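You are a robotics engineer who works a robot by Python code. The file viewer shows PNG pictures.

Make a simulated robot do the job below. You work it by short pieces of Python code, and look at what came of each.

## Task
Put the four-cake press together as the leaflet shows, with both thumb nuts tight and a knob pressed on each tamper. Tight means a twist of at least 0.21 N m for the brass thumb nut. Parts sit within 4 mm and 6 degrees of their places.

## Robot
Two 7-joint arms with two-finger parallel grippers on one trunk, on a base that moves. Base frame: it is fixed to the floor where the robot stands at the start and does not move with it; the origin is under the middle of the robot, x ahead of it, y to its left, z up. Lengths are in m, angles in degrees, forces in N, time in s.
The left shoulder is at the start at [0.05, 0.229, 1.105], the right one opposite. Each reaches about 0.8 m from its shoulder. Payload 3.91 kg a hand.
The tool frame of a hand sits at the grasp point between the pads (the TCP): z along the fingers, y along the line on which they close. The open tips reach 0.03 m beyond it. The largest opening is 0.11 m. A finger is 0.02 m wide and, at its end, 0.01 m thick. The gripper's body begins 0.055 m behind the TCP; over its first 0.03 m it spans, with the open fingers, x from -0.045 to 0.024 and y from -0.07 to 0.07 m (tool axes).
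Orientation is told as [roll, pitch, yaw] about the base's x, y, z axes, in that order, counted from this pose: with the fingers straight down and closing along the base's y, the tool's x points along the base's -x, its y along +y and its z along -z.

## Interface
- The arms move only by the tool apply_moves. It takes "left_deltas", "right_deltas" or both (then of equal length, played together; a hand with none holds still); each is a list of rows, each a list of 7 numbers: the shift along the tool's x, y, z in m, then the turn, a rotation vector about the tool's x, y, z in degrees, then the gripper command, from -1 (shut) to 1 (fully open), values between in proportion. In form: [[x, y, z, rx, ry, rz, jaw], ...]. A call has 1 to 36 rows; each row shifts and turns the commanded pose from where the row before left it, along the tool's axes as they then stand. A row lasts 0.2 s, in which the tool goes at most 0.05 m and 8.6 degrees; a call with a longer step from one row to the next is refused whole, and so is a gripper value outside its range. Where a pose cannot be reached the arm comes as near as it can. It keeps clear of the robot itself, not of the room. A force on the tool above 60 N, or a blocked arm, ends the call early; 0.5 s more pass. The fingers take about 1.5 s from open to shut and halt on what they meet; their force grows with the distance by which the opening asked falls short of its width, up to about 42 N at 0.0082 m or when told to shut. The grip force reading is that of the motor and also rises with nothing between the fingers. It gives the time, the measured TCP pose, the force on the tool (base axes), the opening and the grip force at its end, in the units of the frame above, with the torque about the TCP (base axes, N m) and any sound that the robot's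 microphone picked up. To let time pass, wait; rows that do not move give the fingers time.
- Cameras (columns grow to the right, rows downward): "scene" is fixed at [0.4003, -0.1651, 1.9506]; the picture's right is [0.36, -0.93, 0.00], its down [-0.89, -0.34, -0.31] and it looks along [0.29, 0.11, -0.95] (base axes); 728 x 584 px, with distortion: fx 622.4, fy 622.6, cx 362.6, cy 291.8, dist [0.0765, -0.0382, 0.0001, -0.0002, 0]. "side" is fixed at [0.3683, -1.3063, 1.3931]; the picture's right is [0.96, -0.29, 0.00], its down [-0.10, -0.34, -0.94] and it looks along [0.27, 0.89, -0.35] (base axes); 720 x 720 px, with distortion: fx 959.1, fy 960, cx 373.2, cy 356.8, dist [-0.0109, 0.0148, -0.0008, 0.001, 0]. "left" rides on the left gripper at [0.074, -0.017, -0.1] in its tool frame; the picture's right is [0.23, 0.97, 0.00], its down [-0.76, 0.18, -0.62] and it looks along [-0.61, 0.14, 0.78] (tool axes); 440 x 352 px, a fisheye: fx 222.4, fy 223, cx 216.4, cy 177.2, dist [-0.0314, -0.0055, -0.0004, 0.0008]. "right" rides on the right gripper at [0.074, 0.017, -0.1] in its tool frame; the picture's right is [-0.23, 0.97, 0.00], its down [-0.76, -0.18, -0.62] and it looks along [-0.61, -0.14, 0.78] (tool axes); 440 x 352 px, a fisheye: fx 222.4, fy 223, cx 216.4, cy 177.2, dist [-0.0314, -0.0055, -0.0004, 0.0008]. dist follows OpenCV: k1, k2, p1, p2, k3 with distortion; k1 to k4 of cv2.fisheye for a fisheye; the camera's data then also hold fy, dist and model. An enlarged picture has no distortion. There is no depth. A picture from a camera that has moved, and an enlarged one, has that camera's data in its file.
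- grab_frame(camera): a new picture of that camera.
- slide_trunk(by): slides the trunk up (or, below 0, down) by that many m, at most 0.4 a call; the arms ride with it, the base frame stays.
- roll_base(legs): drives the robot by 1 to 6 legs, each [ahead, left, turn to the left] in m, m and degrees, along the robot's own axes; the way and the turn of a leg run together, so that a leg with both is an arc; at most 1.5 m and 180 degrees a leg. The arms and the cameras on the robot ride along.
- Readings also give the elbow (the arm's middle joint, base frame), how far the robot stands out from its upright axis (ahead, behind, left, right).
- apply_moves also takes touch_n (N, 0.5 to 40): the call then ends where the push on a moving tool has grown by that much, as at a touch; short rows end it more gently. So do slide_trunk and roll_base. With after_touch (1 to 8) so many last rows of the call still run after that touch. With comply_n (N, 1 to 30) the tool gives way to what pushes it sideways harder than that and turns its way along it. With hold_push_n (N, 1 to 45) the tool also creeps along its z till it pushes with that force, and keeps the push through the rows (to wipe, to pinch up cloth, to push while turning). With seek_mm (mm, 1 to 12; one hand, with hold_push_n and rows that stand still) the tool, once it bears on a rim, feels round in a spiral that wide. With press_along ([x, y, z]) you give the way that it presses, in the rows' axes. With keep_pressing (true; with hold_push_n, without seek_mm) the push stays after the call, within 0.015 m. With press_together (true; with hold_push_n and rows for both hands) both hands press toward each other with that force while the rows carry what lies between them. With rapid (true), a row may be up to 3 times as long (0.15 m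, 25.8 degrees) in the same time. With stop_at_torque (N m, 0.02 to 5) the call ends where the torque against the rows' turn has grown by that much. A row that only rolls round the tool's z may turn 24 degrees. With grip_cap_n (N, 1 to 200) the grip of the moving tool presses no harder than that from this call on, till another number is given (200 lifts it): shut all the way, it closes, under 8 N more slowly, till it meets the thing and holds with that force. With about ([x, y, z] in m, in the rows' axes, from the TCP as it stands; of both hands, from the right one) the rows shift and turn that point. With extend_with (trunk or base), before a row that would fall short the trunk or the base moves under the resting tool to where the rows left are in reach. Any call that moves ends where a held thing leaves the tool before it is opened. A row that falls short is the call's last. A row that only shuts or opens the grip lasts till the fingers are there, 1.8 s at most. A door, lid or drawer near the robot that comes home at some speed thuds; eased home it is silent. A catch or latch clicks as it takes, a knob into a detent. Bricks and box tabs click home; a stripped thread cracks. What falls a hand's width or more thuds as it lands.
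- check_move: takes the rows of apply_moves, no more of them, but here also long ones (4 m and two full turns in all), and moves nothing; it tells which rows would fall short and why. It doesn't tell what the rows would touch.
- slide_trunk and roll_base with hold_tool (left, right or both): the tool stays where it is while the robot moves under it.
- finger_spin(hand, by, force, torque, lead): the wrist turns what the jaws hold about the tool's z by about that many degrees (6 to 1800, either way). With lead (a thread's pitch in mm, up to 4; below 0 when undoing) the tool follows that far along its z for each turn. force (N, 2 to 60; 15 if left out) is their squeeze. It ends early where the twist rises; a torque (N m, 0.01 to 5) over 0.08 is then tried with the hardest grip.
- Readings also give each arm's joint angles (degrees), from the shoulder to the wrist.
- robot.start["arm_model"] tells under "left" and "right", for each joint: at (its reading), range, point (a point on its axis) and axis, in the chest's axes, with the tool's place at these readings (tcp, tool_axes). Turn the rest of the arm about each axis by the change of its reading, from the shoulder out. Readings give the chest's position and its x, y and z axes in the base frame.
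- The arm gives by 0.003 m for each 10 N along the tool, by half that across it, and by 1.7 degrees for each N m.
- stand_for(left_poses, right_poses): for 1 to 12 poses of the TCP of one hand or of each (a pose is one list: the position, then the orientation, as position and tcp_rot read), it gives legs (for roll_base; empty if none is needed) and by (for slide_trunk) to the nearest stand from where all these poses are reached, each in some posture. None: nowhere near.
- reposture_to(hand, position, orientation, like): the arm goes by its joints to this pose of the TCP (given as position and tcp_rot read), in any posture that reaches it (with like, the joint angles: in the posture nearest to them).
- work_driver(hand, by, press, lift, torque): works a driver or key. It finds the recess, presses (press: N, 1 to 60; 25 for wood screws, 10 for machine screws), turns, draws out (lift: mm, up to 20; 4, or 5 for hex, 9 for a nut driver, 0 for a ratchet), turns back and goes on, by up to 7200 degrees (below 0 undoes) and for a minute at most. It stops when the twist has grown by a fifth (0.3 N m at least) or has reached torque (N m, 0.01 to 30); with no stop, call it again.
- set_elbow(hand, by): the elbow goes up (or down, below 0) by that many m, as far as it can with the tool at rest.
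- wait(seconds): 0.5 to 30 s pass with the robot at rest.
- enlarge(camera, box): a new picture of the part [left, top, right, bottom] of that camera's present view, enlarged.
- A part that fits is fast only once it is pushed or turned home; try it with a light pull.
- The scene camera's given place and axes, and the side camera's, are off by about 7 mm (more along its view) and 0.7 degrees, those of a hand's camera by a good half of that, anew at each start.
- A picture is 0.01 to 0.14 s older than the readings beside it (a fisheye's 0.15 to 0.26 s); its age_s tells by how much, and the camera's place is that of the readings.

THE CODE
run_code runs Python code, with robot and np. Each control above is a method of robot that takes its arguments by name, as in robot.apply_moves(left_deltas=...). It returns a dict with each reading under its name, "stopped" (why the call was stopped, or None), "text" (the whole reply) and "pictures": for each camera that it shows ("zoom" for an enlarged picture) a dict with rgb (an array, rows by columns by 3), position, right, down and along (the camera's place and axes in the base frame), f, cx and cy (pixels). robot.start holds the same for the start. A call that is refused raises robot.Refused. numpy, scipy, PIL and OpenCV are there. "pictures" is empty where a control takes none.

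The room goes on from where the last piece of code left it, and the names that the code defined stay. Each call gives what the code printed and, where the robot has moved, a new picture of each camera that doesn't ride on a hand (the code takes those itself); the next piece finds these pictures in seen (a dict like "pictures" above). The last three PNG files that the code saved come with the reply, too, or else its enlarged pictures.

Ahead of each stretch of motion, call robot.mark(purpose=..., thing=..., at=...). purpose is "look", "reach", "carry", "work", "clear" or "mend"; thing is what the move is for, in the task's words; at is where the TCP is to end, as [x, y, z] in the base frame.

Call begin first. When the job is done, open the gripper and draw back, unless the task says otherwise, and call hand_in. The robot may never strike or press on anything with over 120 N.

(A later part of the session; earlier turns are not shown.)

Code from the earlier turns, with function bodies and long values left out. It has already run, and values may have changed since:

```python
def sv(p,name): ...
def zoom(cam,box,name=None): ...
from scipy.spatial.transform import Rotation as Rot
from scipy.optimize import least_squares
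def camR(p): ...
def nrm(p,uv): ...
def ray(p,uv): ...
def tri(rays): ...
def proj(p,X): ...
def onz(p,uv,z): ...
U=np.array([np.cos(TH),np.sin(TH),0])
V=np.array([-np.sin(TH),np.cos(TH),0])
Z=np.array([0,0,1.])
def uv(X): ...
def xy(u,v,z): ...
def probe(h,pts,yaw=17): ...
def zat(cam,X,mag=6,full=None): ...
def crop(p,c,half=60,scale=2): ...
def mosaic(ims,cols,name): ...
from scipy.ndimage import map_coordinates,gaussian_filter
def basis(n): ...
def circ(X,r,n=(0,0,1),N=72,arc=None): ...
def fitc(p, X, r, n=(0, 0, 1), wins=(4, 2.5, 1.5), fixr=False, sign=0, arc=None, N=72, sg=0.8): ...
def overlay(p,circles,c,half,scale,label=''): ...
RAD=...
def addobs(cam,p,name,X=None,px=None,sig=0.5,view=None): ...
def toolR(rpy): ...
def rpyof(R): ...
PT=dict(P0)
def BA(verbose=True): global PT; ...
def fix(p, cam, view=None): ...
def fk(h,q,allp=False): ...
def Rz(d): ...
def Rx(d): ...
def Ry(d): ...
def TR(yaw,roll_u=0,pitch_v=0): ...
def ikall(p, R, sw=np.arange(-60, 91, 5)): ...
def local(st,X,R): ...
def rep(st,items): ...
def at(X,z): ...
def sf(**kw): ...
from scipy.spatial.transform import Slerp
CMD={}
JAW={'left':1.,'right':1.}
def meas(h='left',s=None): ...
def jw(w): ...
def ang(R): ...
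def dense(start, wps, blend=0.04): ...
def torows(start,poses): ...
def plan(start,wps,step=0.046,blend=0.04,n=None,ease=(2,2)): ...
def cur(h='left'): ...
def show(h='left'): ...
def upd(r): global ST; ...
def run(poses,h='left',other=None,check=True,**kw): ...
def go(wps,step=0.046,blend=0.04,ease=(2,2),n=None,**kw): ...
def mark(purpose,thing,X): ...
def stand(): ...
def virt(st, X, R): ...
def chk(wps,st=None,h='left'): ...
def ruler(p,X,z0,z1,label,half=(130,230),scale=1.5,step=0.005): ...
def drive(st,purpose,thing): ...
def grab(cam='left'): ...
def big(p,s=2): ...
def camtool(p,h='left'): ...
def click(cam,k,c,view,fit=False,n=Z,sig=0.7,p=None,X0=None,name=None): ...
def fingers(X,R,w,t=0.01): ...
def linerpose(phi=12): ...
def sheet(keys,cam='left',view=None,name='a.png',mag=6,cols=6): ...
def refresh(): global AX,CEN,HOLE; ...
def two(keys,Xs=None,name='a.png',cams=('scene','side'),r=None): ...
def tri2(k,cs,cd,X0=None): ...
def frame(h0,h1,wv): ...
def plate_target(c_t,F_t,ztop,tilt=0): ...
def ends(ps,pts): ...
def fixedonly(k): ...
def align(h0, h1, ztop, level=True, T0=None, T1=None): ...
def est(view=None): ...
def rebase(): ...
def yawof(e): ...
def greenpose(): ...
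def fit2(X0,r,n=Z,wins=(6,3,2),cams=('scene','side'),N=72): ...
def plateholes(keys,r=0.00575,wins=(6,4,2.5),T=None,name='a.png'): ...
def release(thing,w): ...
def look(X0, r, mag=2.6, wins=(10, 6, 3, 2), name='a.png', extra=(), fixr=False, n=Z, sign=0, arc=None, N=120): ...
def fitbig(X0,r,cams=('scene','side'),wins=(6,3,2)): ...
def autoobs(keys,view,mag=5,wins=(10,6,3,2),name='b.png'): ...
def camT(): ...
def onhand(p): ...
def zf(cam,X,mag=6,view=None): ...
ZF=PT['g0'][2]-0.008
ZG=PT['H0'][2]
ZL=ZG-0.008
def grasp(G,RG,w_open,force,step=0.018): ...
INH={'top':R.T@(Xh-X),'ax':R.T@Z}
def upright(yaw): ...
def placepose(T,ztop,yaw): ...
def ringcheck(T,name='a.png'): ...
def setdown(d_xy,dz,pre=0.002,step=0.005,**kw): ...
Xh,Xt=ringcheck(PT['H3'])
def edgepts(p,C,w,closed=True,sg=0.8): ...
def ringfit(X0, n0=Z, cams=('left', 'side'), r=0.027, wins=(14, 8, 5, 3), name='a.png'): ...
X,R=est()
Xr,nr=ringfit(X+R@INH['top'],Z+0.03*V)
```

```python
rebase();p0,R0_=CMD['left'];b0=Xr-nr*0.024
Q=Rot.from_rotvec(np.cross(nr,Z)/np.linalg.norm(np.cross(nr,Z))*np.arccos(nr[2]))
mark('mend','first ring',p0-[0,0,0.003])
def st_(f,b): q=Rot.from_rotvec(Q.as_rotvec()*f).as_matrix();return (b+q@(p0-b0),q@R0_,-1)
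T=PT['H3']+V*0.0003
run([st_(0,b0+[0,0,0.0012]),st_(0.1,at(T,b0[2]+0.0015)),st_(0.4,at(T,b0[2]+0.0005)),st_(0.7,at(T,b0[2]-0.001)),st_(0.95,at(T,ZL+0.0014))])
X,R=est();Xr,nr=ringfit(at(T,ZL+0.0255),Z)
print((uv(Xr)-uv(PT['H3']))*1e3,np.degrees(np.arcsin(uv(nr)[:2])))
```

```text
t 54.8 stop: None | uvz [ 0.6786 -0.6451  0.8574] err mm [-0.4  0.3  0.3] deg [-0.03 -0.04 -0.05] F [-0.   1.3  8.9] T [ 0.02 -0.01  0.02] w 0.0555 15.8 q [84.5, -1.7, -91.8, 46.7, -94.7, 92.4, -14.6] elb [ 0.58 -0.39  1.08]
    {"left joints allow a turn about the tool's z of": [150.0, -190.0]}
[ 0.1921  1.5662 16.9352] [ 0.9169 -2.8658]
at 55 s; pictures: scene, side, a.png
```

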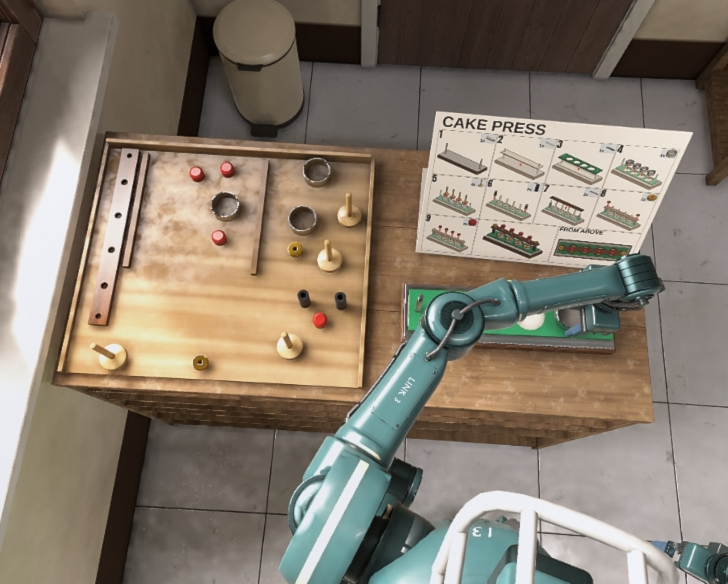

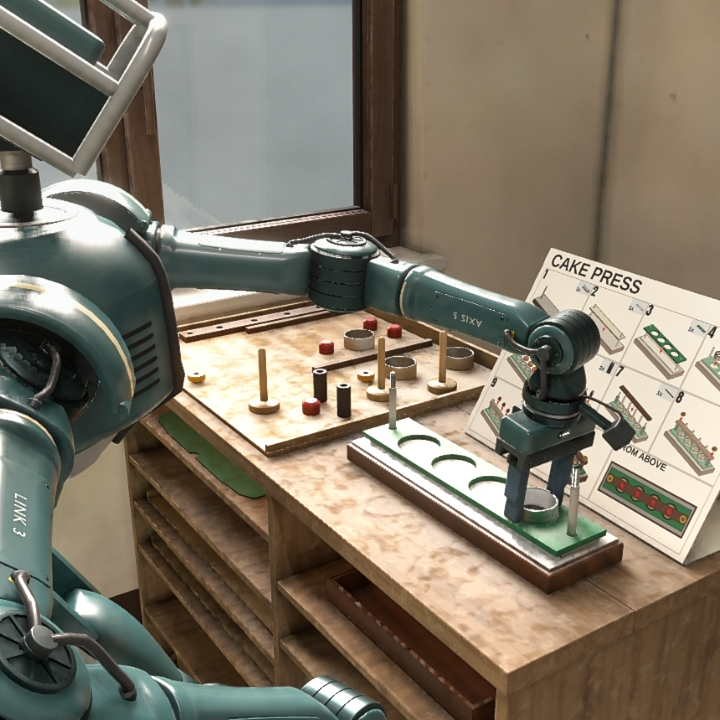

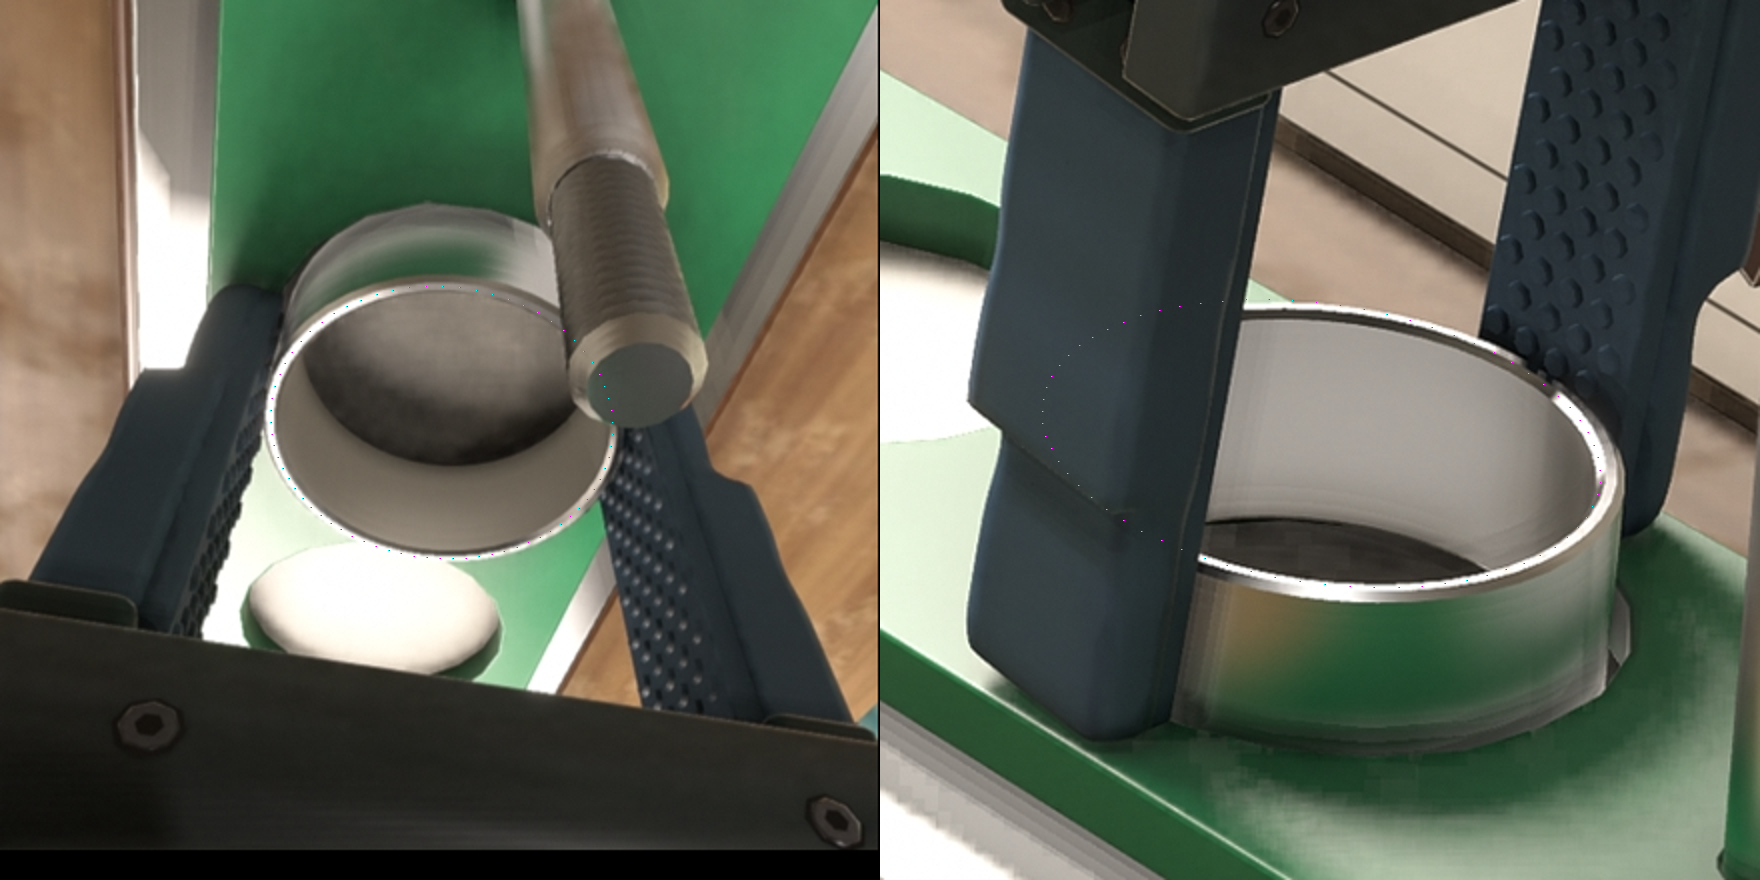

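```python
p0,R0_=CMD['left'];CMD['left']=(p0-[0,0,0.0048],R0_)   # the arm's aim lies this far below the tool
p0,R0_=CMD['left'];mark('clear','first ring',p0+[0,0,0.0045])
run([(p0+[0,0,0.0042],R0_,-1),(p0+[0,0,0.0045],R0_,jw(0.066))])
Xr,nr=ringfit(at(PT['H3'],ZL+0.024),Z)
print((uv(Xr)-uv(PT['H3']))*1e3,np.degrees(np.arcsin(uv(nr)[:2])))
```

```text
t 55.6 stop: None | uvz [ 0.6785 -0.6448  0.8568] err mm [-0.5  0.7  0. ] deg [-0.03 -0.04 -0.05] F [0.5 0.2 0.5] T [ 0.01 -0.    0.02] w 0.0656 0.1 q [84.7, -1.5, -91.8, 47.0, -94.6, 92.5, -14.4] elb [ 0.58 -0.39  1.08]
    {"left joints allow a turn about the tool's z of": [150.0, -190.0]}
[ 0.1732  1.7034 15.7228] [ 0.4539 -1.3249]
at 56 s; pictures: scene, side, a.png
```

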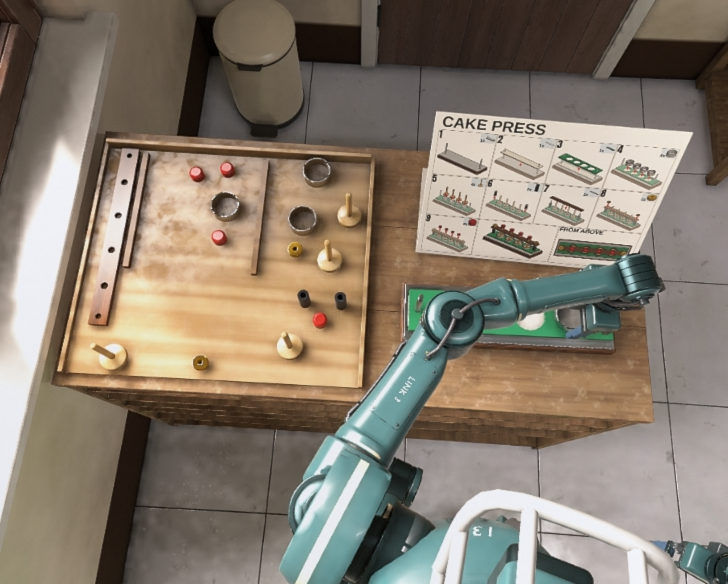

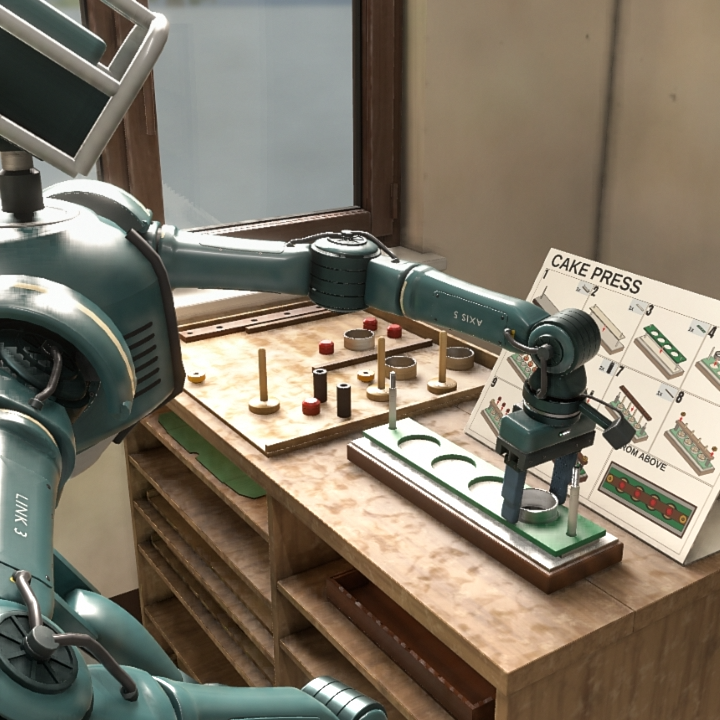

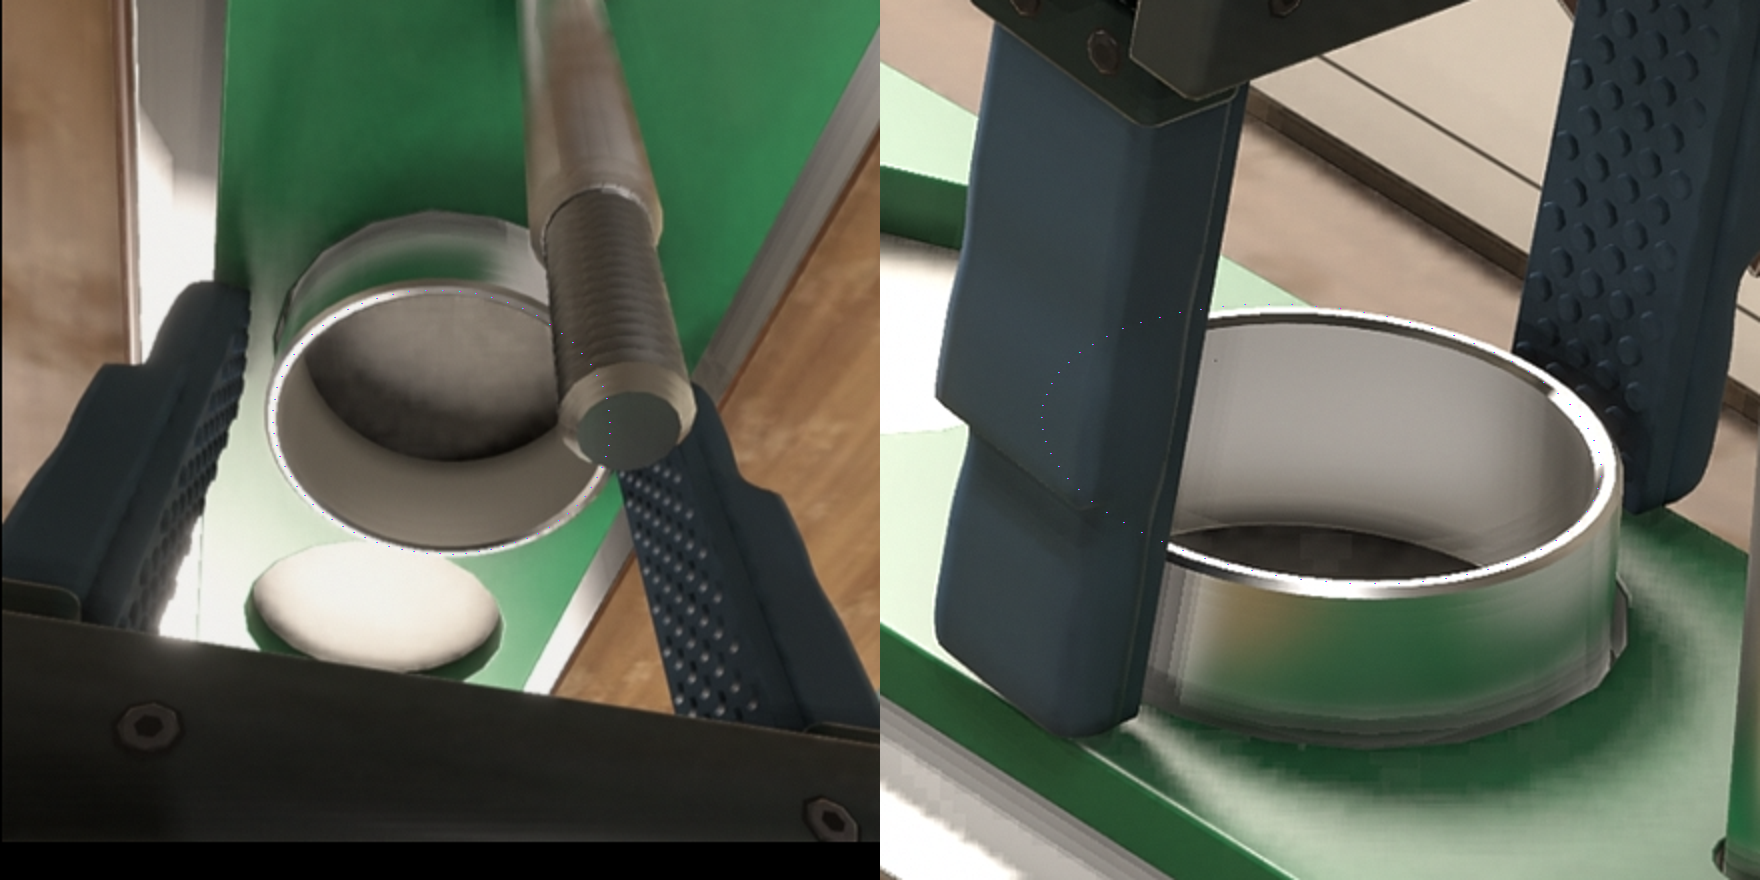

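```python
def trim(g=0.35):
    X,R=est();p,Rc=CMD['left'];CMD['left']=(p+g*(X-p),Rot.from_rotvec(g*Rot.from_matrix(R@Rc.T).as_rotvec()).as_matrix()@Rc)
def tocmd(X2,R2=None):
    # commanded pose that moves the real tool to X2,R2 by a short step
    X,R=est();p,Rc=CMD['left'];return p+(X2-X),(Rc if R2 is None else R2@R.T@Rc)
def hop(P2,R2,z1,z2,w,via=None,rise=0.03,wrise=None,blend=0.05,step=0.046,ease=(2,3),dry=False):
    trim();p,R=CMD['left'];j=-1 if w is None else jw(w);j0=JAW['left'] if wrise is None else jw(wrise)
    sl=Slerp([0,1],Rot.from_matrix([R,R2]));d=at(P2-p,0);n=d/np.linalg.norm(d)
    wp=[(p+[0,0,rise],R,j0),(at(p,z1)+n*0.01,sl(0.05).as_matrix(),j0)];bl=[0.01,blend]
    if via is not None: wp.append((via,sl(np.clip(at(via-p,0)@n/np.linalg.norm(d),0.1,0.95)).as_matrix(),j));bl.append(0.1)
    wp+=[(at(P2,z2),R2,j),(P2,R2,j)];bl.append(min(blend,(z2-P2[2])/2))
    ps=plan(cur(),wp,step,bl,ease=ease)
    if dry:
        for x in ps: print(np.round(uv(x[0]),3),round(rpyof(x[1])[2]-17))
        print(robot.check_move(left_deltas=torows(CMD['left'],ps))['text']);return
    return run(ps)
def grasp(G,RG,w_open,force,step=0.016):
    trim();P,R=tocmd(G,RG);ps=plan(cur(),[(P,R,jw(w_open))],step=step,ease=(1,2));run(ps+[(P,R,-1)],grip_cap_n=force)
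G=at(PT['r2'],ZF+0.042);RG=TR(135);mark('reach','second ring',G)
hop(at(G,0.862),RG,0.965,0.965,0.068)
Xo=look(at(PT['r2'],ZF+0.0238),0.0265)
IM=[]
for i in range(3):
    Xc,e,ims=fitbig(PT['H%d'%i],0.0292);IM+=ims;print(i,(uv(Xc)-uv(PT['H%d'%i]))*1e3,e)
Xr,nr=ringfit(at(PT['H3'],ZL+0.024)+V*0.001,Z,cams=('scene','side'),wins=(6,4,3),name='b.png');print((uv(Xr)-uv(PT['H3']))*1e3,np.degrees(np.arcsin(uv(nr)[:2])))
```

```text
t 59.9 stop: None | uvz [ 0.8582 -0.1246  0.8647] err mm [-0.2 -0.1  2.7] deg [0.14 0.14 0.  ] F [-0.1  0.3 -0.7] T [ 0.02 -0.03  0.02] w 0.0678 0.1 q [83.4, 64.7, -88.5, 57.5, -90.1, 85.0, -26.4] elb [ 0.57 -0.05  1.08]
    {"left joints allow a turn about the tool's z of": [140.0, -190.0]}
look: off mm [ 0.09 -0.45  0.  ] dia 54.23 fit 0.39
0 [-0.0751 -0.3321  0.052 ] 8.804527142490096e-05
1 [-0.0551 -0.3178  0.0027] 6.417418328079946e-05
2 [-0.0151 -0.2641 -0.0339] 7.867397444164689e-07
[ 0.8691  1.4514 15.3416] [-0.1694 -0.2128]
at 60 s; pictures: scene, side, a.png, b.png
```

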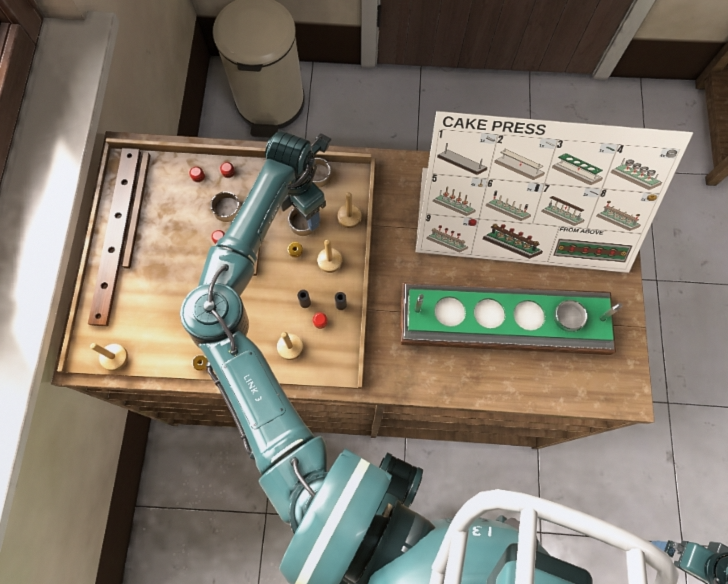

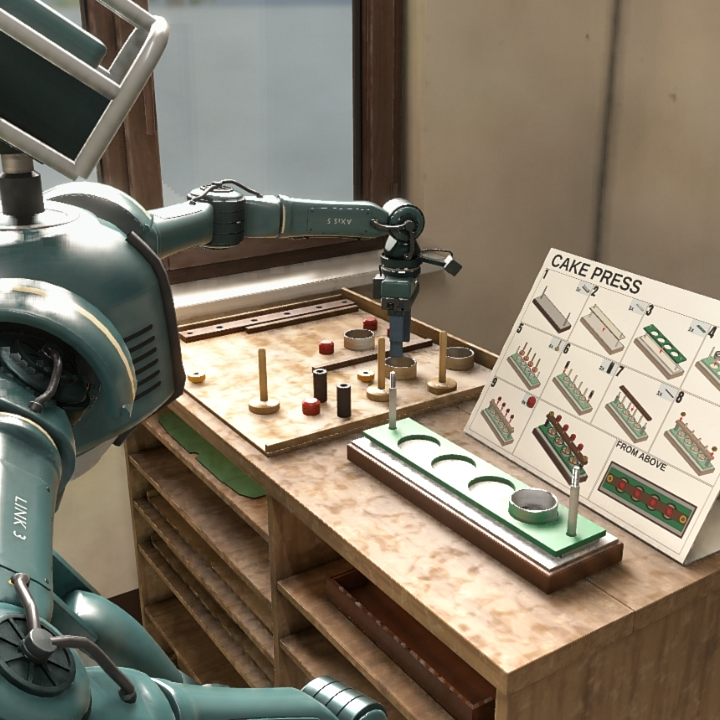

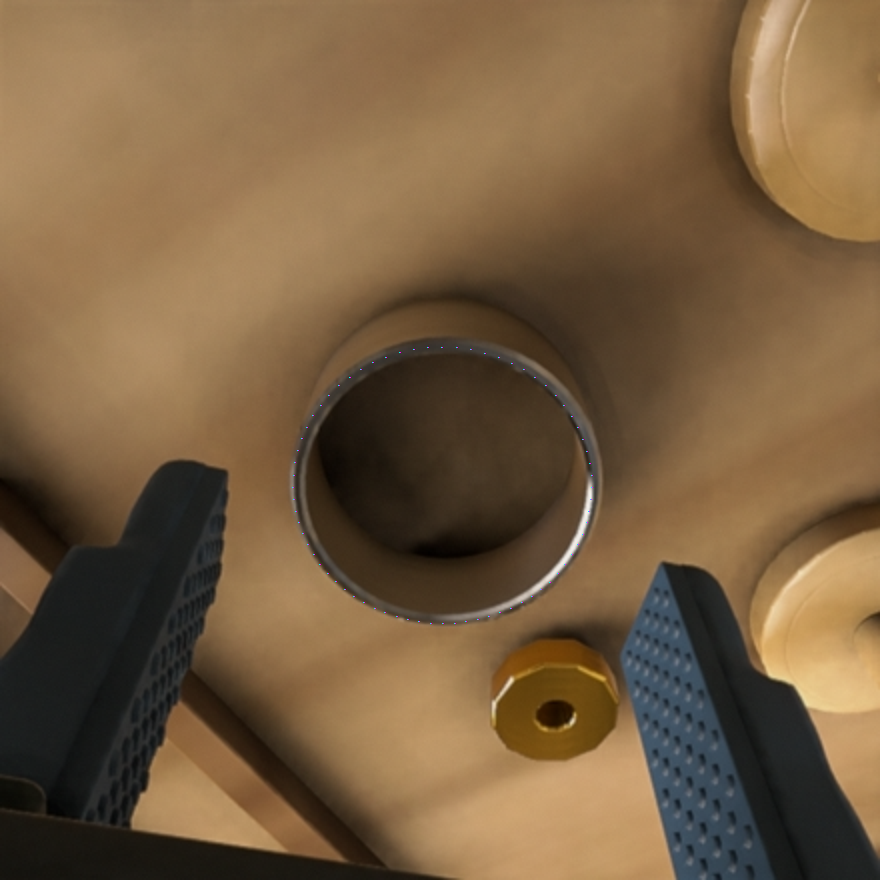

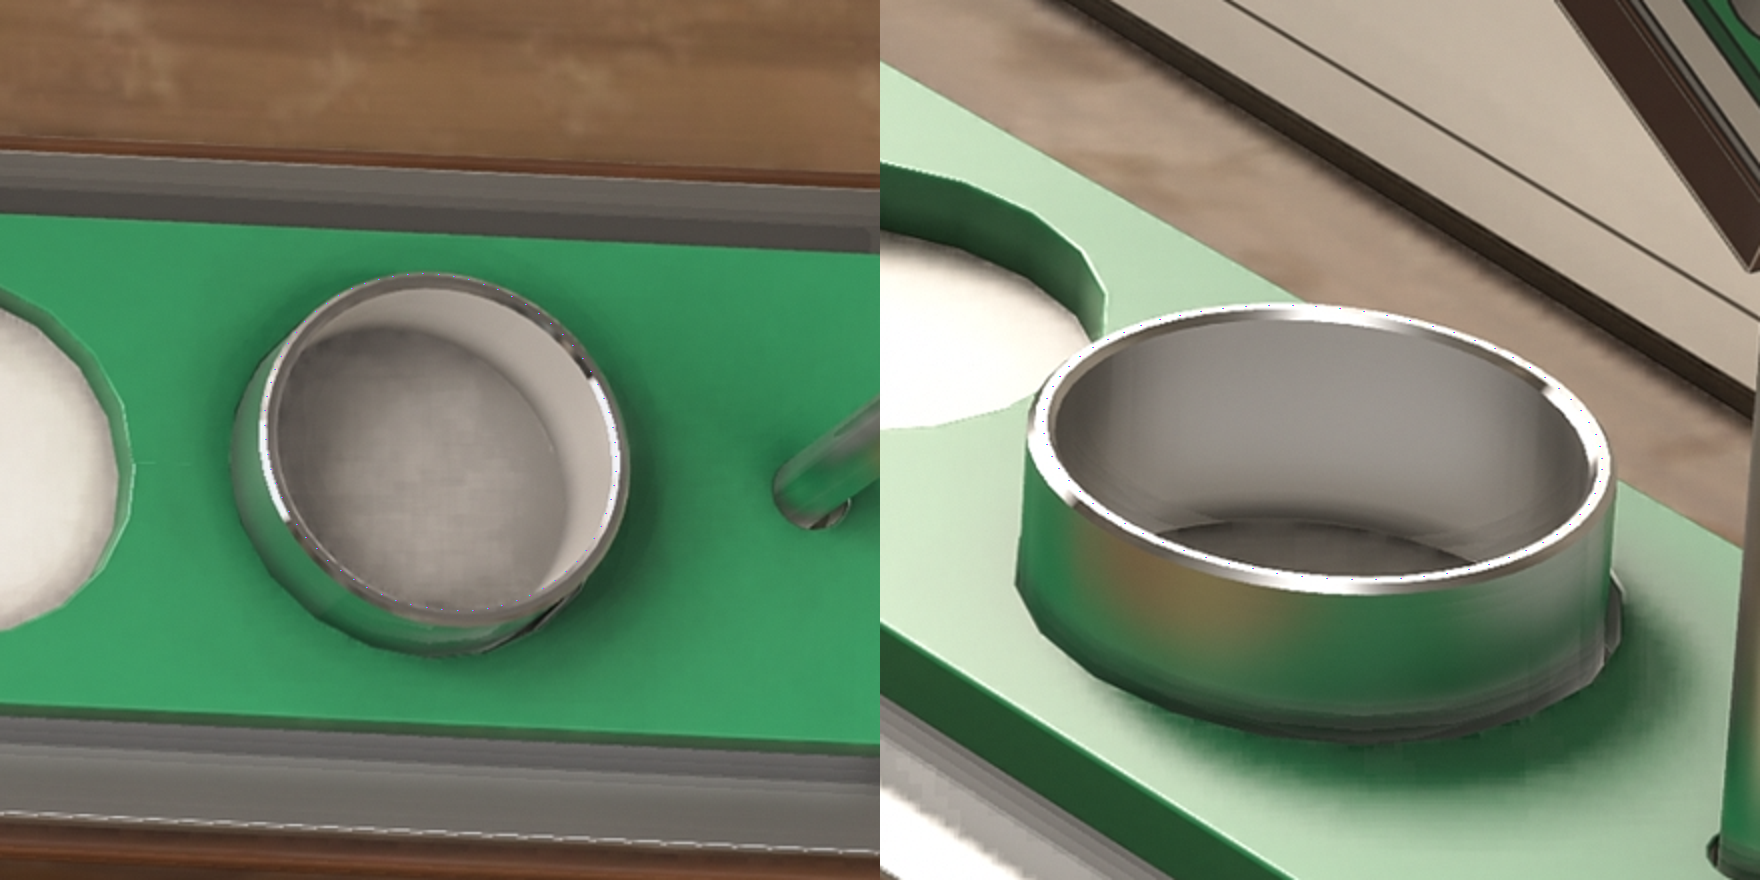

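```python
HT=[PT['H%d'%i]+xy(-0.00005,-0.0003,0) for i in range(4)];RH=0.0235
G=at(Xo,ZF+0.0418);grasp(G,RG,0.066,32)
def ringinhand(z):
    X,R=est();p=zf('left',at(X,z),2.4);Xc=at(X,z);r=0.027
    for w in(14,8,5,3):
        e,nn,m=edgepts(p,circ(Xc,r,Z,120),w);wt=np.minimum(m/np.percentile(m,70),1).clip(0)
        x=least_squares(lambda x:wt*((proj(p,circ(Xc+[x[0]*1e-3,x[1]*1e-3,0],r+x[2]*1e-3,Z,120))-e)*nn).sum(1),np.zeros(3),loss='cauchy',f_scale=0.7).x
        Xc=Xc+[x[0]*1e-3,x[1]*1e-3,0]
    overlay(p,[circ(Xc,r+x[2]*1e-3)],(220,220),220,2).save('a.png');print('rim dia',round(54+2*x[2],2));return Xc
X,R=est();Xh=ringinhand(ZF+RH);INH={'top':R.T@(Xh-X),'ax':R.T@Z};print(INH)
```

```text
t 61.6 stop: None | uvz [ 0.8599 -0.1254  0.8298] err mm [ 1.  -0.6  1.4] deg [ 0.32 -0.08 -0.11] F [-0.3 -0.1 -0.3] T [-0.03 -0.02  0.01] w 0.0554 28.9 q [79.2, 63.6, -88.7, 56.0, -89.5, 80.2, -26.9] elb [ 0.57 -0.05  1.07]
    {"left joints allow a turn about the tool's z of": [140.0, -200.0]}
rim dia 54.1
{'top': array([ 0.0001, -0.0006,  0.018 ]), 'ax': array([ 0.0007, -0.0055, -1.    ])}
at 62 s; pictures: scene, side, a.png
```

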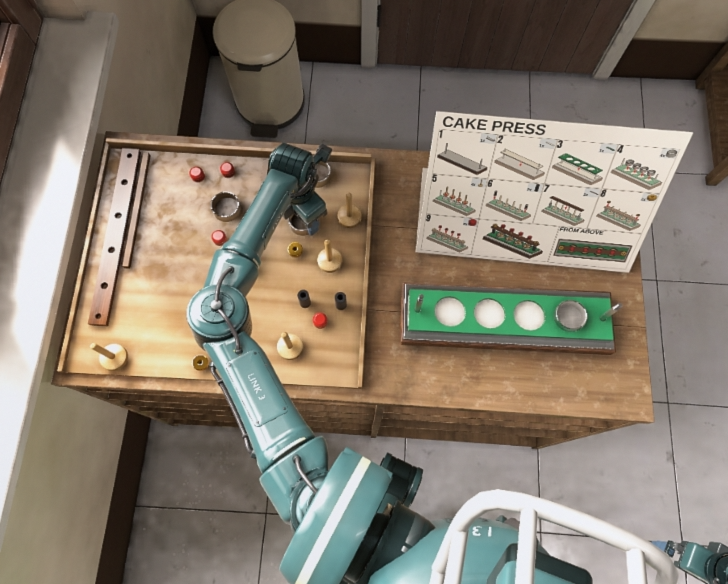

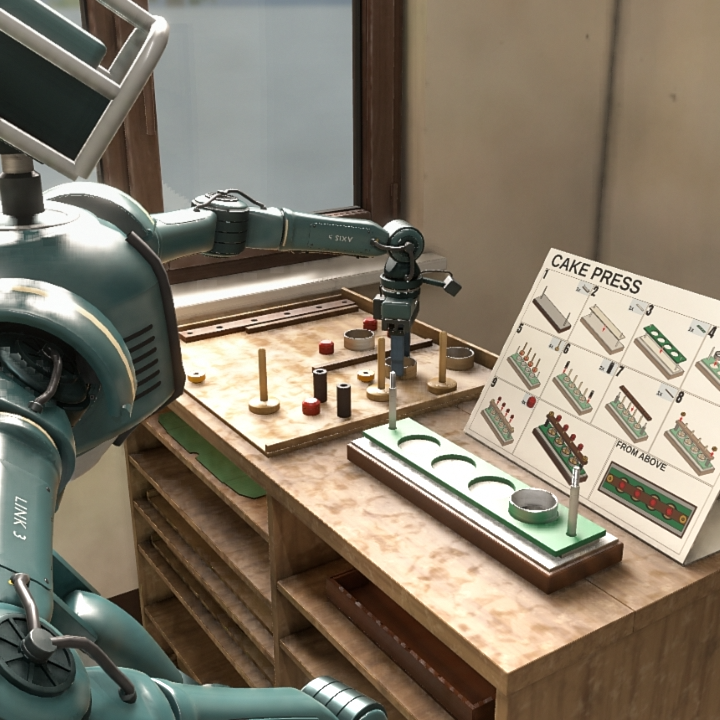

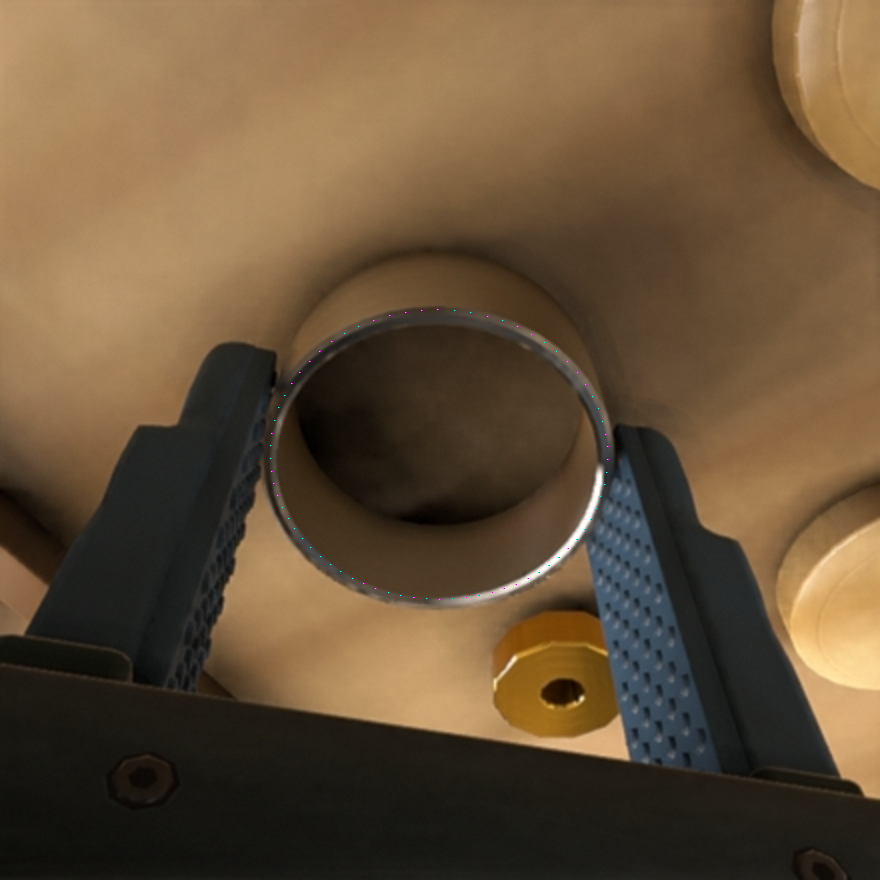

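```python
INH['top'][0]-=0.0006
Ph,Rh=placepose(HT[2],ZG+0.008+RH,91);mark('carry','second ring',Ph-[0,0,0.016])
hop(Ph,Rh,0.965,0.935,None,via=xy(0.745,-0.36,0.975))
def holeinhand(T,r=0.0293,z=None,arc=None,wins=(8,5,3,2),mag=2.4):
    # hole edge in the hand camera, over the arc that faces the camera
    X,R=est();T=at(T,ZG if z is None else z);p=zf('left',T,mag);e1,e2=basis(Z);d=p['position']-T;a0=np.degrees(np.arctan2(d@e2,d@e1));arc=arc or 62
    Xc,rr,e=fitc(p,T,r,wins=wins,fixr=True,arc=(a0-arc,a0+arc),N=70);return onz(p,proj(p,Xc)[0],T[2]),p,e
def ringcheck(T):
    X,R=est();top=X+R@INH['top'];Xh=ringinhand(top[2]);Hh,p,e=holeinhand(T)
    Xr,nr=ringfit(top,Z,wins=(8,5,3),name='b.png')
    overlay(p,[circ(Hh,0.0293),circ(Xh,0.027)],(220,220),220,2).save('a.png')
    f=lambda v:np.round(uv(v)*1e3,2)
    print('in-hand model',f(top-T),'rim',f(Xh-T),'two cams',f(Xr-T),np.round(np.degrees(np.arcsin(uv(nr)[:2])),1),'hole seen',f(Hh-T),round(e,2));return Xh,Hh,Xr
Xh,Hh,Xr=ringcheck(HT[2])
```

```text
t 65.6 stop: None | uvz [ 0.678  -0.5664  0.8762] err mm [-0.2  2.4  0.5] deg [ 0.04 -0.18  0.3 ] F [-0.1  0.1 -1.1] T [ 0.05 -0.03 -0.01] w 0.0554 28.9 q [83.8, 21.4, -87.7, 79.2, -96.2, 88.9, -5.2] elb [ 0.62 -0.27  1.08]
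    {"left joints allow a turn about the tool's z of": [160.0, -180.0]}
rim dia 53.77
in-hand model [-0.49  1.91 32.01] rim [ 0.05  3.37 32.01] two cams [ 0.    3.64 31.39] [ 0.4 -0.6] hole seen [-0.32 -1.08  0.08] 0.22
at 66 s; pictures: scene, side, b.png, a.png
```

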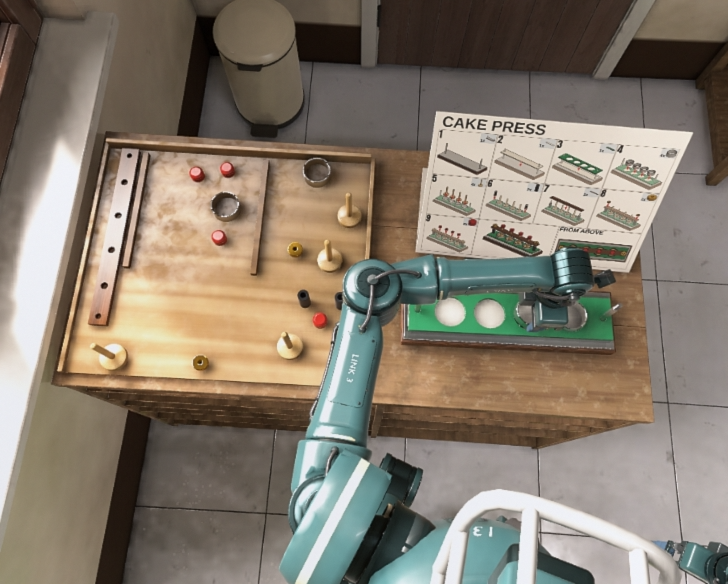

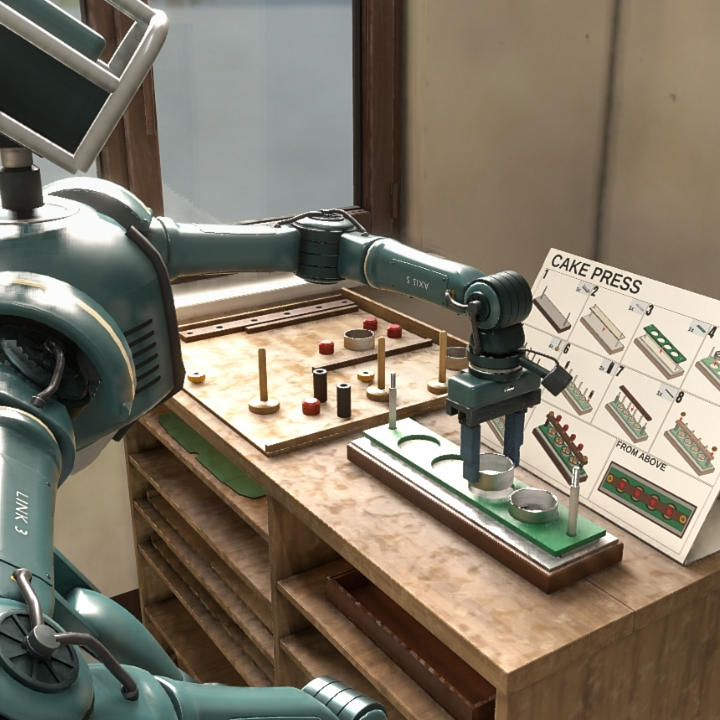

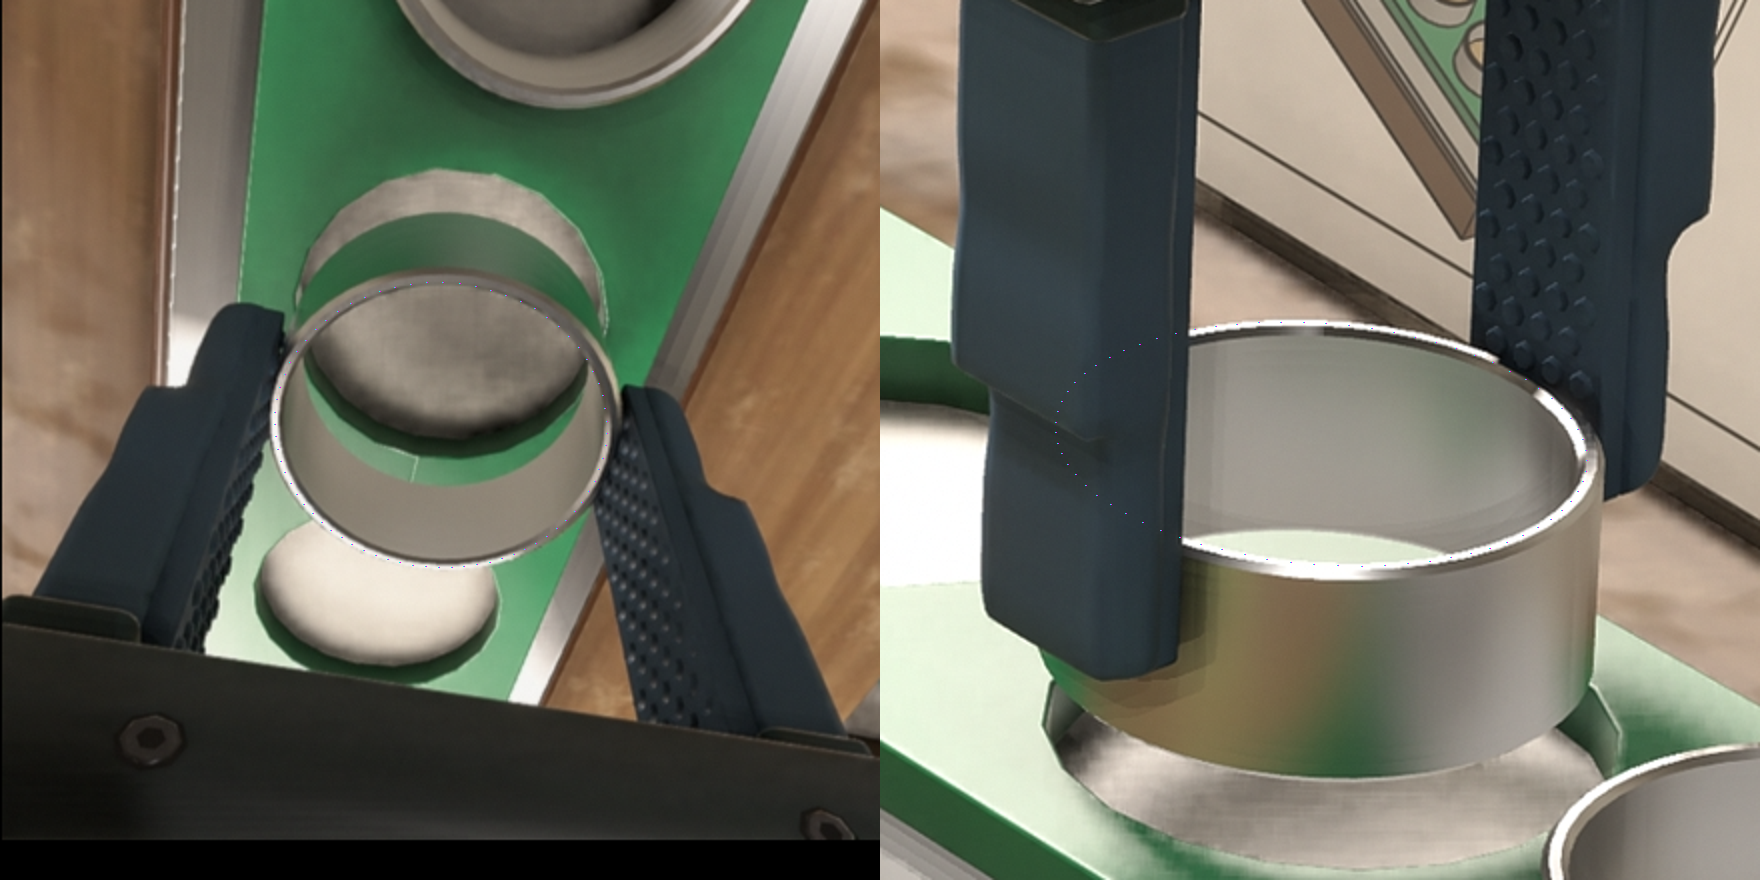

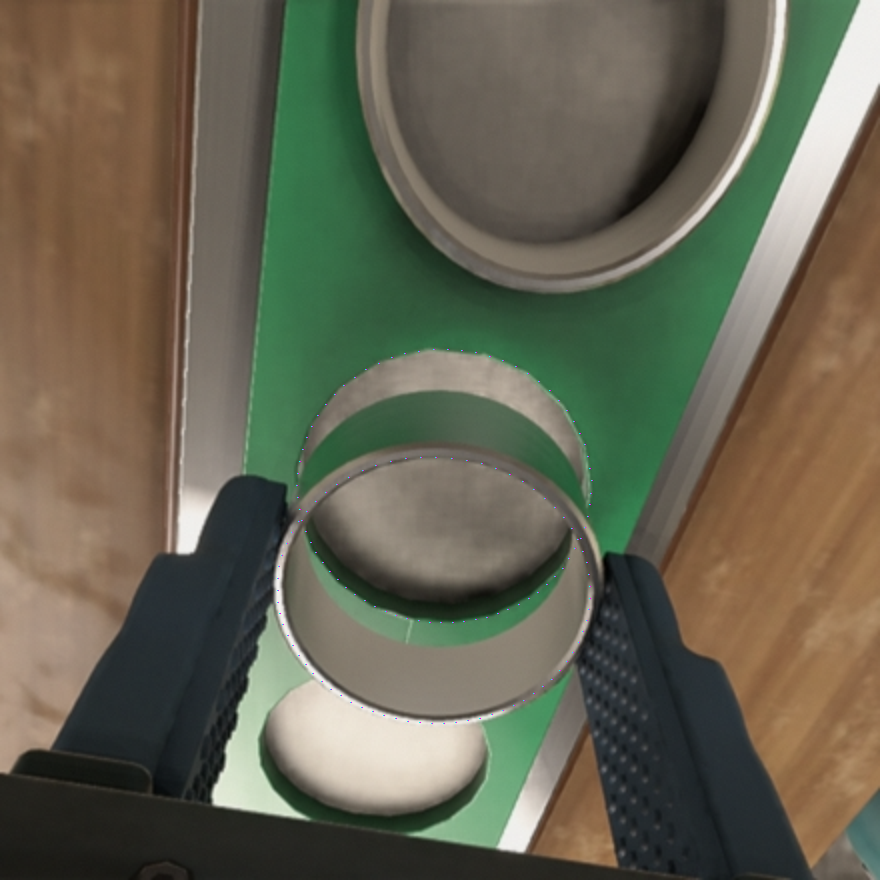

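```python
def arcedges(p,C,w,sg=0.8):
    if '_g' not in p: p['_g']=np.stack([gaussian_filter(p['rgb'][...,i].astype(float),sg) for i in range(3)])
    G=p['_g'];q=proj(p,C);t=np.gradient(q,axis=0);nn=np.c_[t[:,1],-t[:,0]];nn/=np.linalg.norm(nn,axis=1)[:,None]
    s=np.arange(-w-0.5,w+0.51,0.25);pts=q[:,None]+s[None,:,None]*nn[:,None]
    pr=np.stack([map_coordinates(g,[pts[...,1],pts[...,0]],order=1,mode='nearest') for g in G]);gm=np.linalg.norm(pr[...,4:]-pr[...,:-4],axis=0);sc=s[2:-2]
    j=gm.argmax(1);mx=gm.max(1);ww=np.where(abs(sc[None]-sc[j][:,None])<=1.0,np.maximum(gm-0.6*mx[:,None],0),0)
    return q+((ww*sc).sum(1)/(ww.sum(1)+1e-9))[:,None]*nn,nn,np.sqrt(np.minimum(mx/10,1))
def arcs(p,X,spec,n=Z):
    e1,e2=basis(n);d=p['position']-X;a0=np.degrees(np.arctan2(d@e2,d@e1))
    return lambda Xc,dr=0:[circ(Xc+np.array(n)*dz,r+dr,n,N=max(8,int((b_-a_)/3)),arc=(a0+a_,a0+b_)) for r,dz,a_,b_ in spec]
def arcfit(p,X,spec,wins=(6,4,2.5),freer=True,n=Z):
    # level arcs (radius, height, from, to; 0 degrees faces the camera) round one axis
    X=np.array(X);f=arcs(p,X,spec,n);dr=0
    for w in wins:
        E=[arcedges(p,C,w) for C in f(X,dr)]
        so=least_squares(lambda x:np.concatenate([wt*((proj(p,C)-e)*nn).sum(1) for C,(e,nn,wt) in zip(f(X+[x[0]*1e-3,x[1]*1e-3,0],dr+x[2]*1e-3),E)]+[[(x[2]+dr*1e3)*(1 if freer else 100)]]),np.zeros(3),loss='cauchy',f_scale=0.5)
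        x=so.x;X=X+[x[0]*1e-3,x[1]*1e-3,0];dr+=x[2]*1e-3
    return X,f(X,dr),(round(dr*1e3,2),round(float(np.median(abs(so.fun))),2))
mm=lambda v:np.round(uv(v)*1e3,2)
def ringcheck(T,far=True):
    X,R=est();bot=X+R@INH['top']-Z*RH;p=zf('left',at(T,ZG+0.008),2.8)
    Xb,C1,e1=arcfit(p,bot,[(0.028,0.0007,-55,55),(0.026,0.0003,125,235)])
    Hh,C2,e2=arcfit(p,at(T,ZG),[(0.0293,0,-55,55)]+([(0.0293,0,135,225)] if far else []),freer=far)
    overlay(p,C1+C2,(220,220),220,2).save('a.png')
    ps=zf('side',bot);Xs,C3,e3=arcfit(ps,bot,[(0.028,0.0007,-25,85)],freer=False);overlay(ps,C3,proj(ps,bot)[0],220,1).save('b.png')
    print('model',mm(bot-T),'ring',mm(Xb-T),e1,'hole',mm(Hh-T),e2,'side',mm(Xs-T),e3,'=> ring-hole',mm(Xb-Hh));return Xb,Hh
Xb,Hh=ringcheck(HT[2])
```

```text
model [-0.49  1.91  8.51] ring [-0.16  2.14  8.51] (np.float64(0.33), 0.14) hole [-0.26 -1.29  0.08] (np.float64(-0.24), 0.32) side [-1.17  1.32  8.51] (np.float64(0.0), 0.21) => ring-hole [0.1  3.43 8.43]
at 66 s; pictures: a.png, b.png
```

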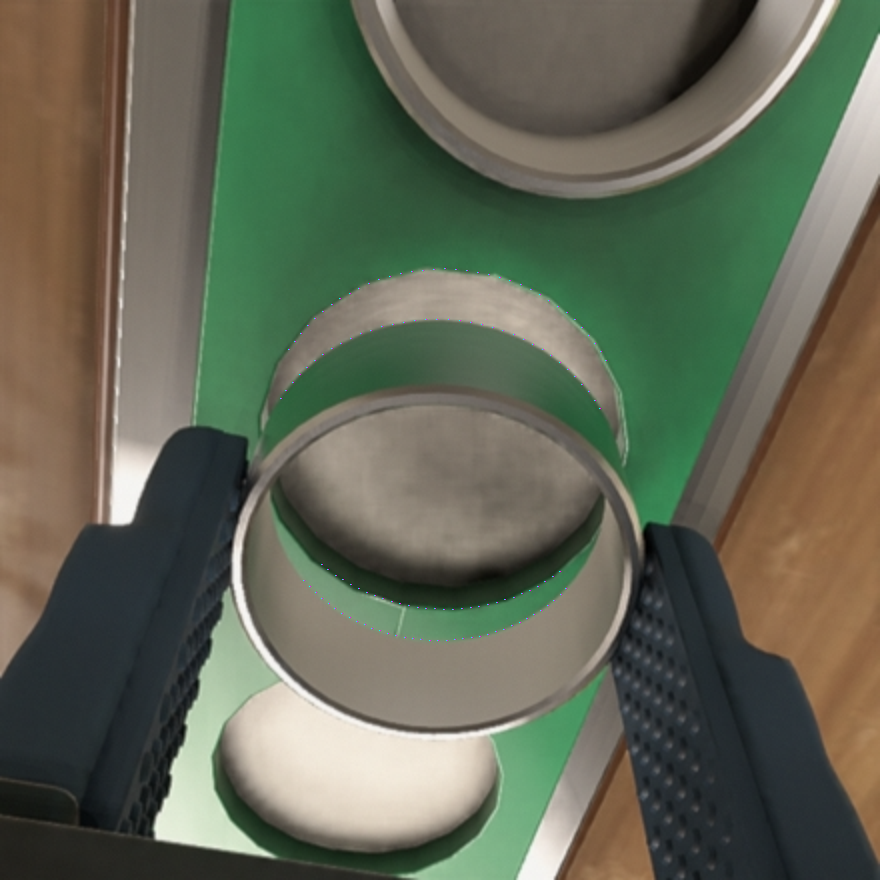

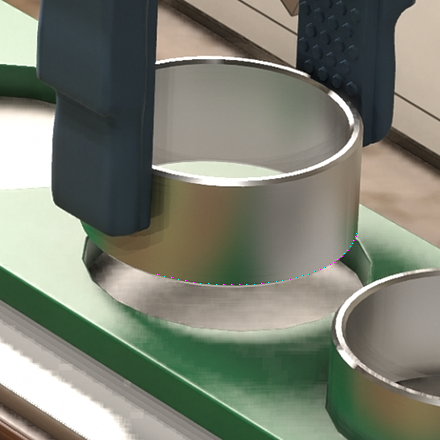

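```python
def nudge(d,dz,rows=None,**kw):
    p,R=CMD['left'];rows=rows or [(1,0.45),(1,1)]
    return run([(p+at(d,0)*a_+Z*dz*b_,R,JAW['left']) for a_,b_ in rows],**kw)
nudge(xy(-0.0001,-0.003,0),-0.006)
Xb,Hh=ringcheck(HT[2],far=False)
```

```text
t 66.5 stop: None | uvz [ 0.6772 -0.5712  0.8689] err mm [-1.   0.6 -0.8] deg [ 0.04 -0.18  0.3 ] F [ 0.3 -0.4 -0.5] T [-0.01  0.01  0.01] w 0.0554 28.5 q [83.2, 20.6, -88.0, 77.9, -96.6, 88.3, -5.5] elb [ 0.62 -0.28  1.07]
    {"left joints allow a turn about the tool's z of": [160.0, -180.0]}
model [-0.47 -1.75  1.41] ring [-0.11 -1.5   1.41] (np.float64(0.28), 0.15) hole [-0.43  0.26  0.08] (np.float64(-0.0), 0.22) side [ 0.71 -1.66  1.41] (np.float64(-0.0), 0.2) => ring-hole [ 0.32 -1.76  1.33]
at 66 s; pictures: scene, side, a.png, b.png
```

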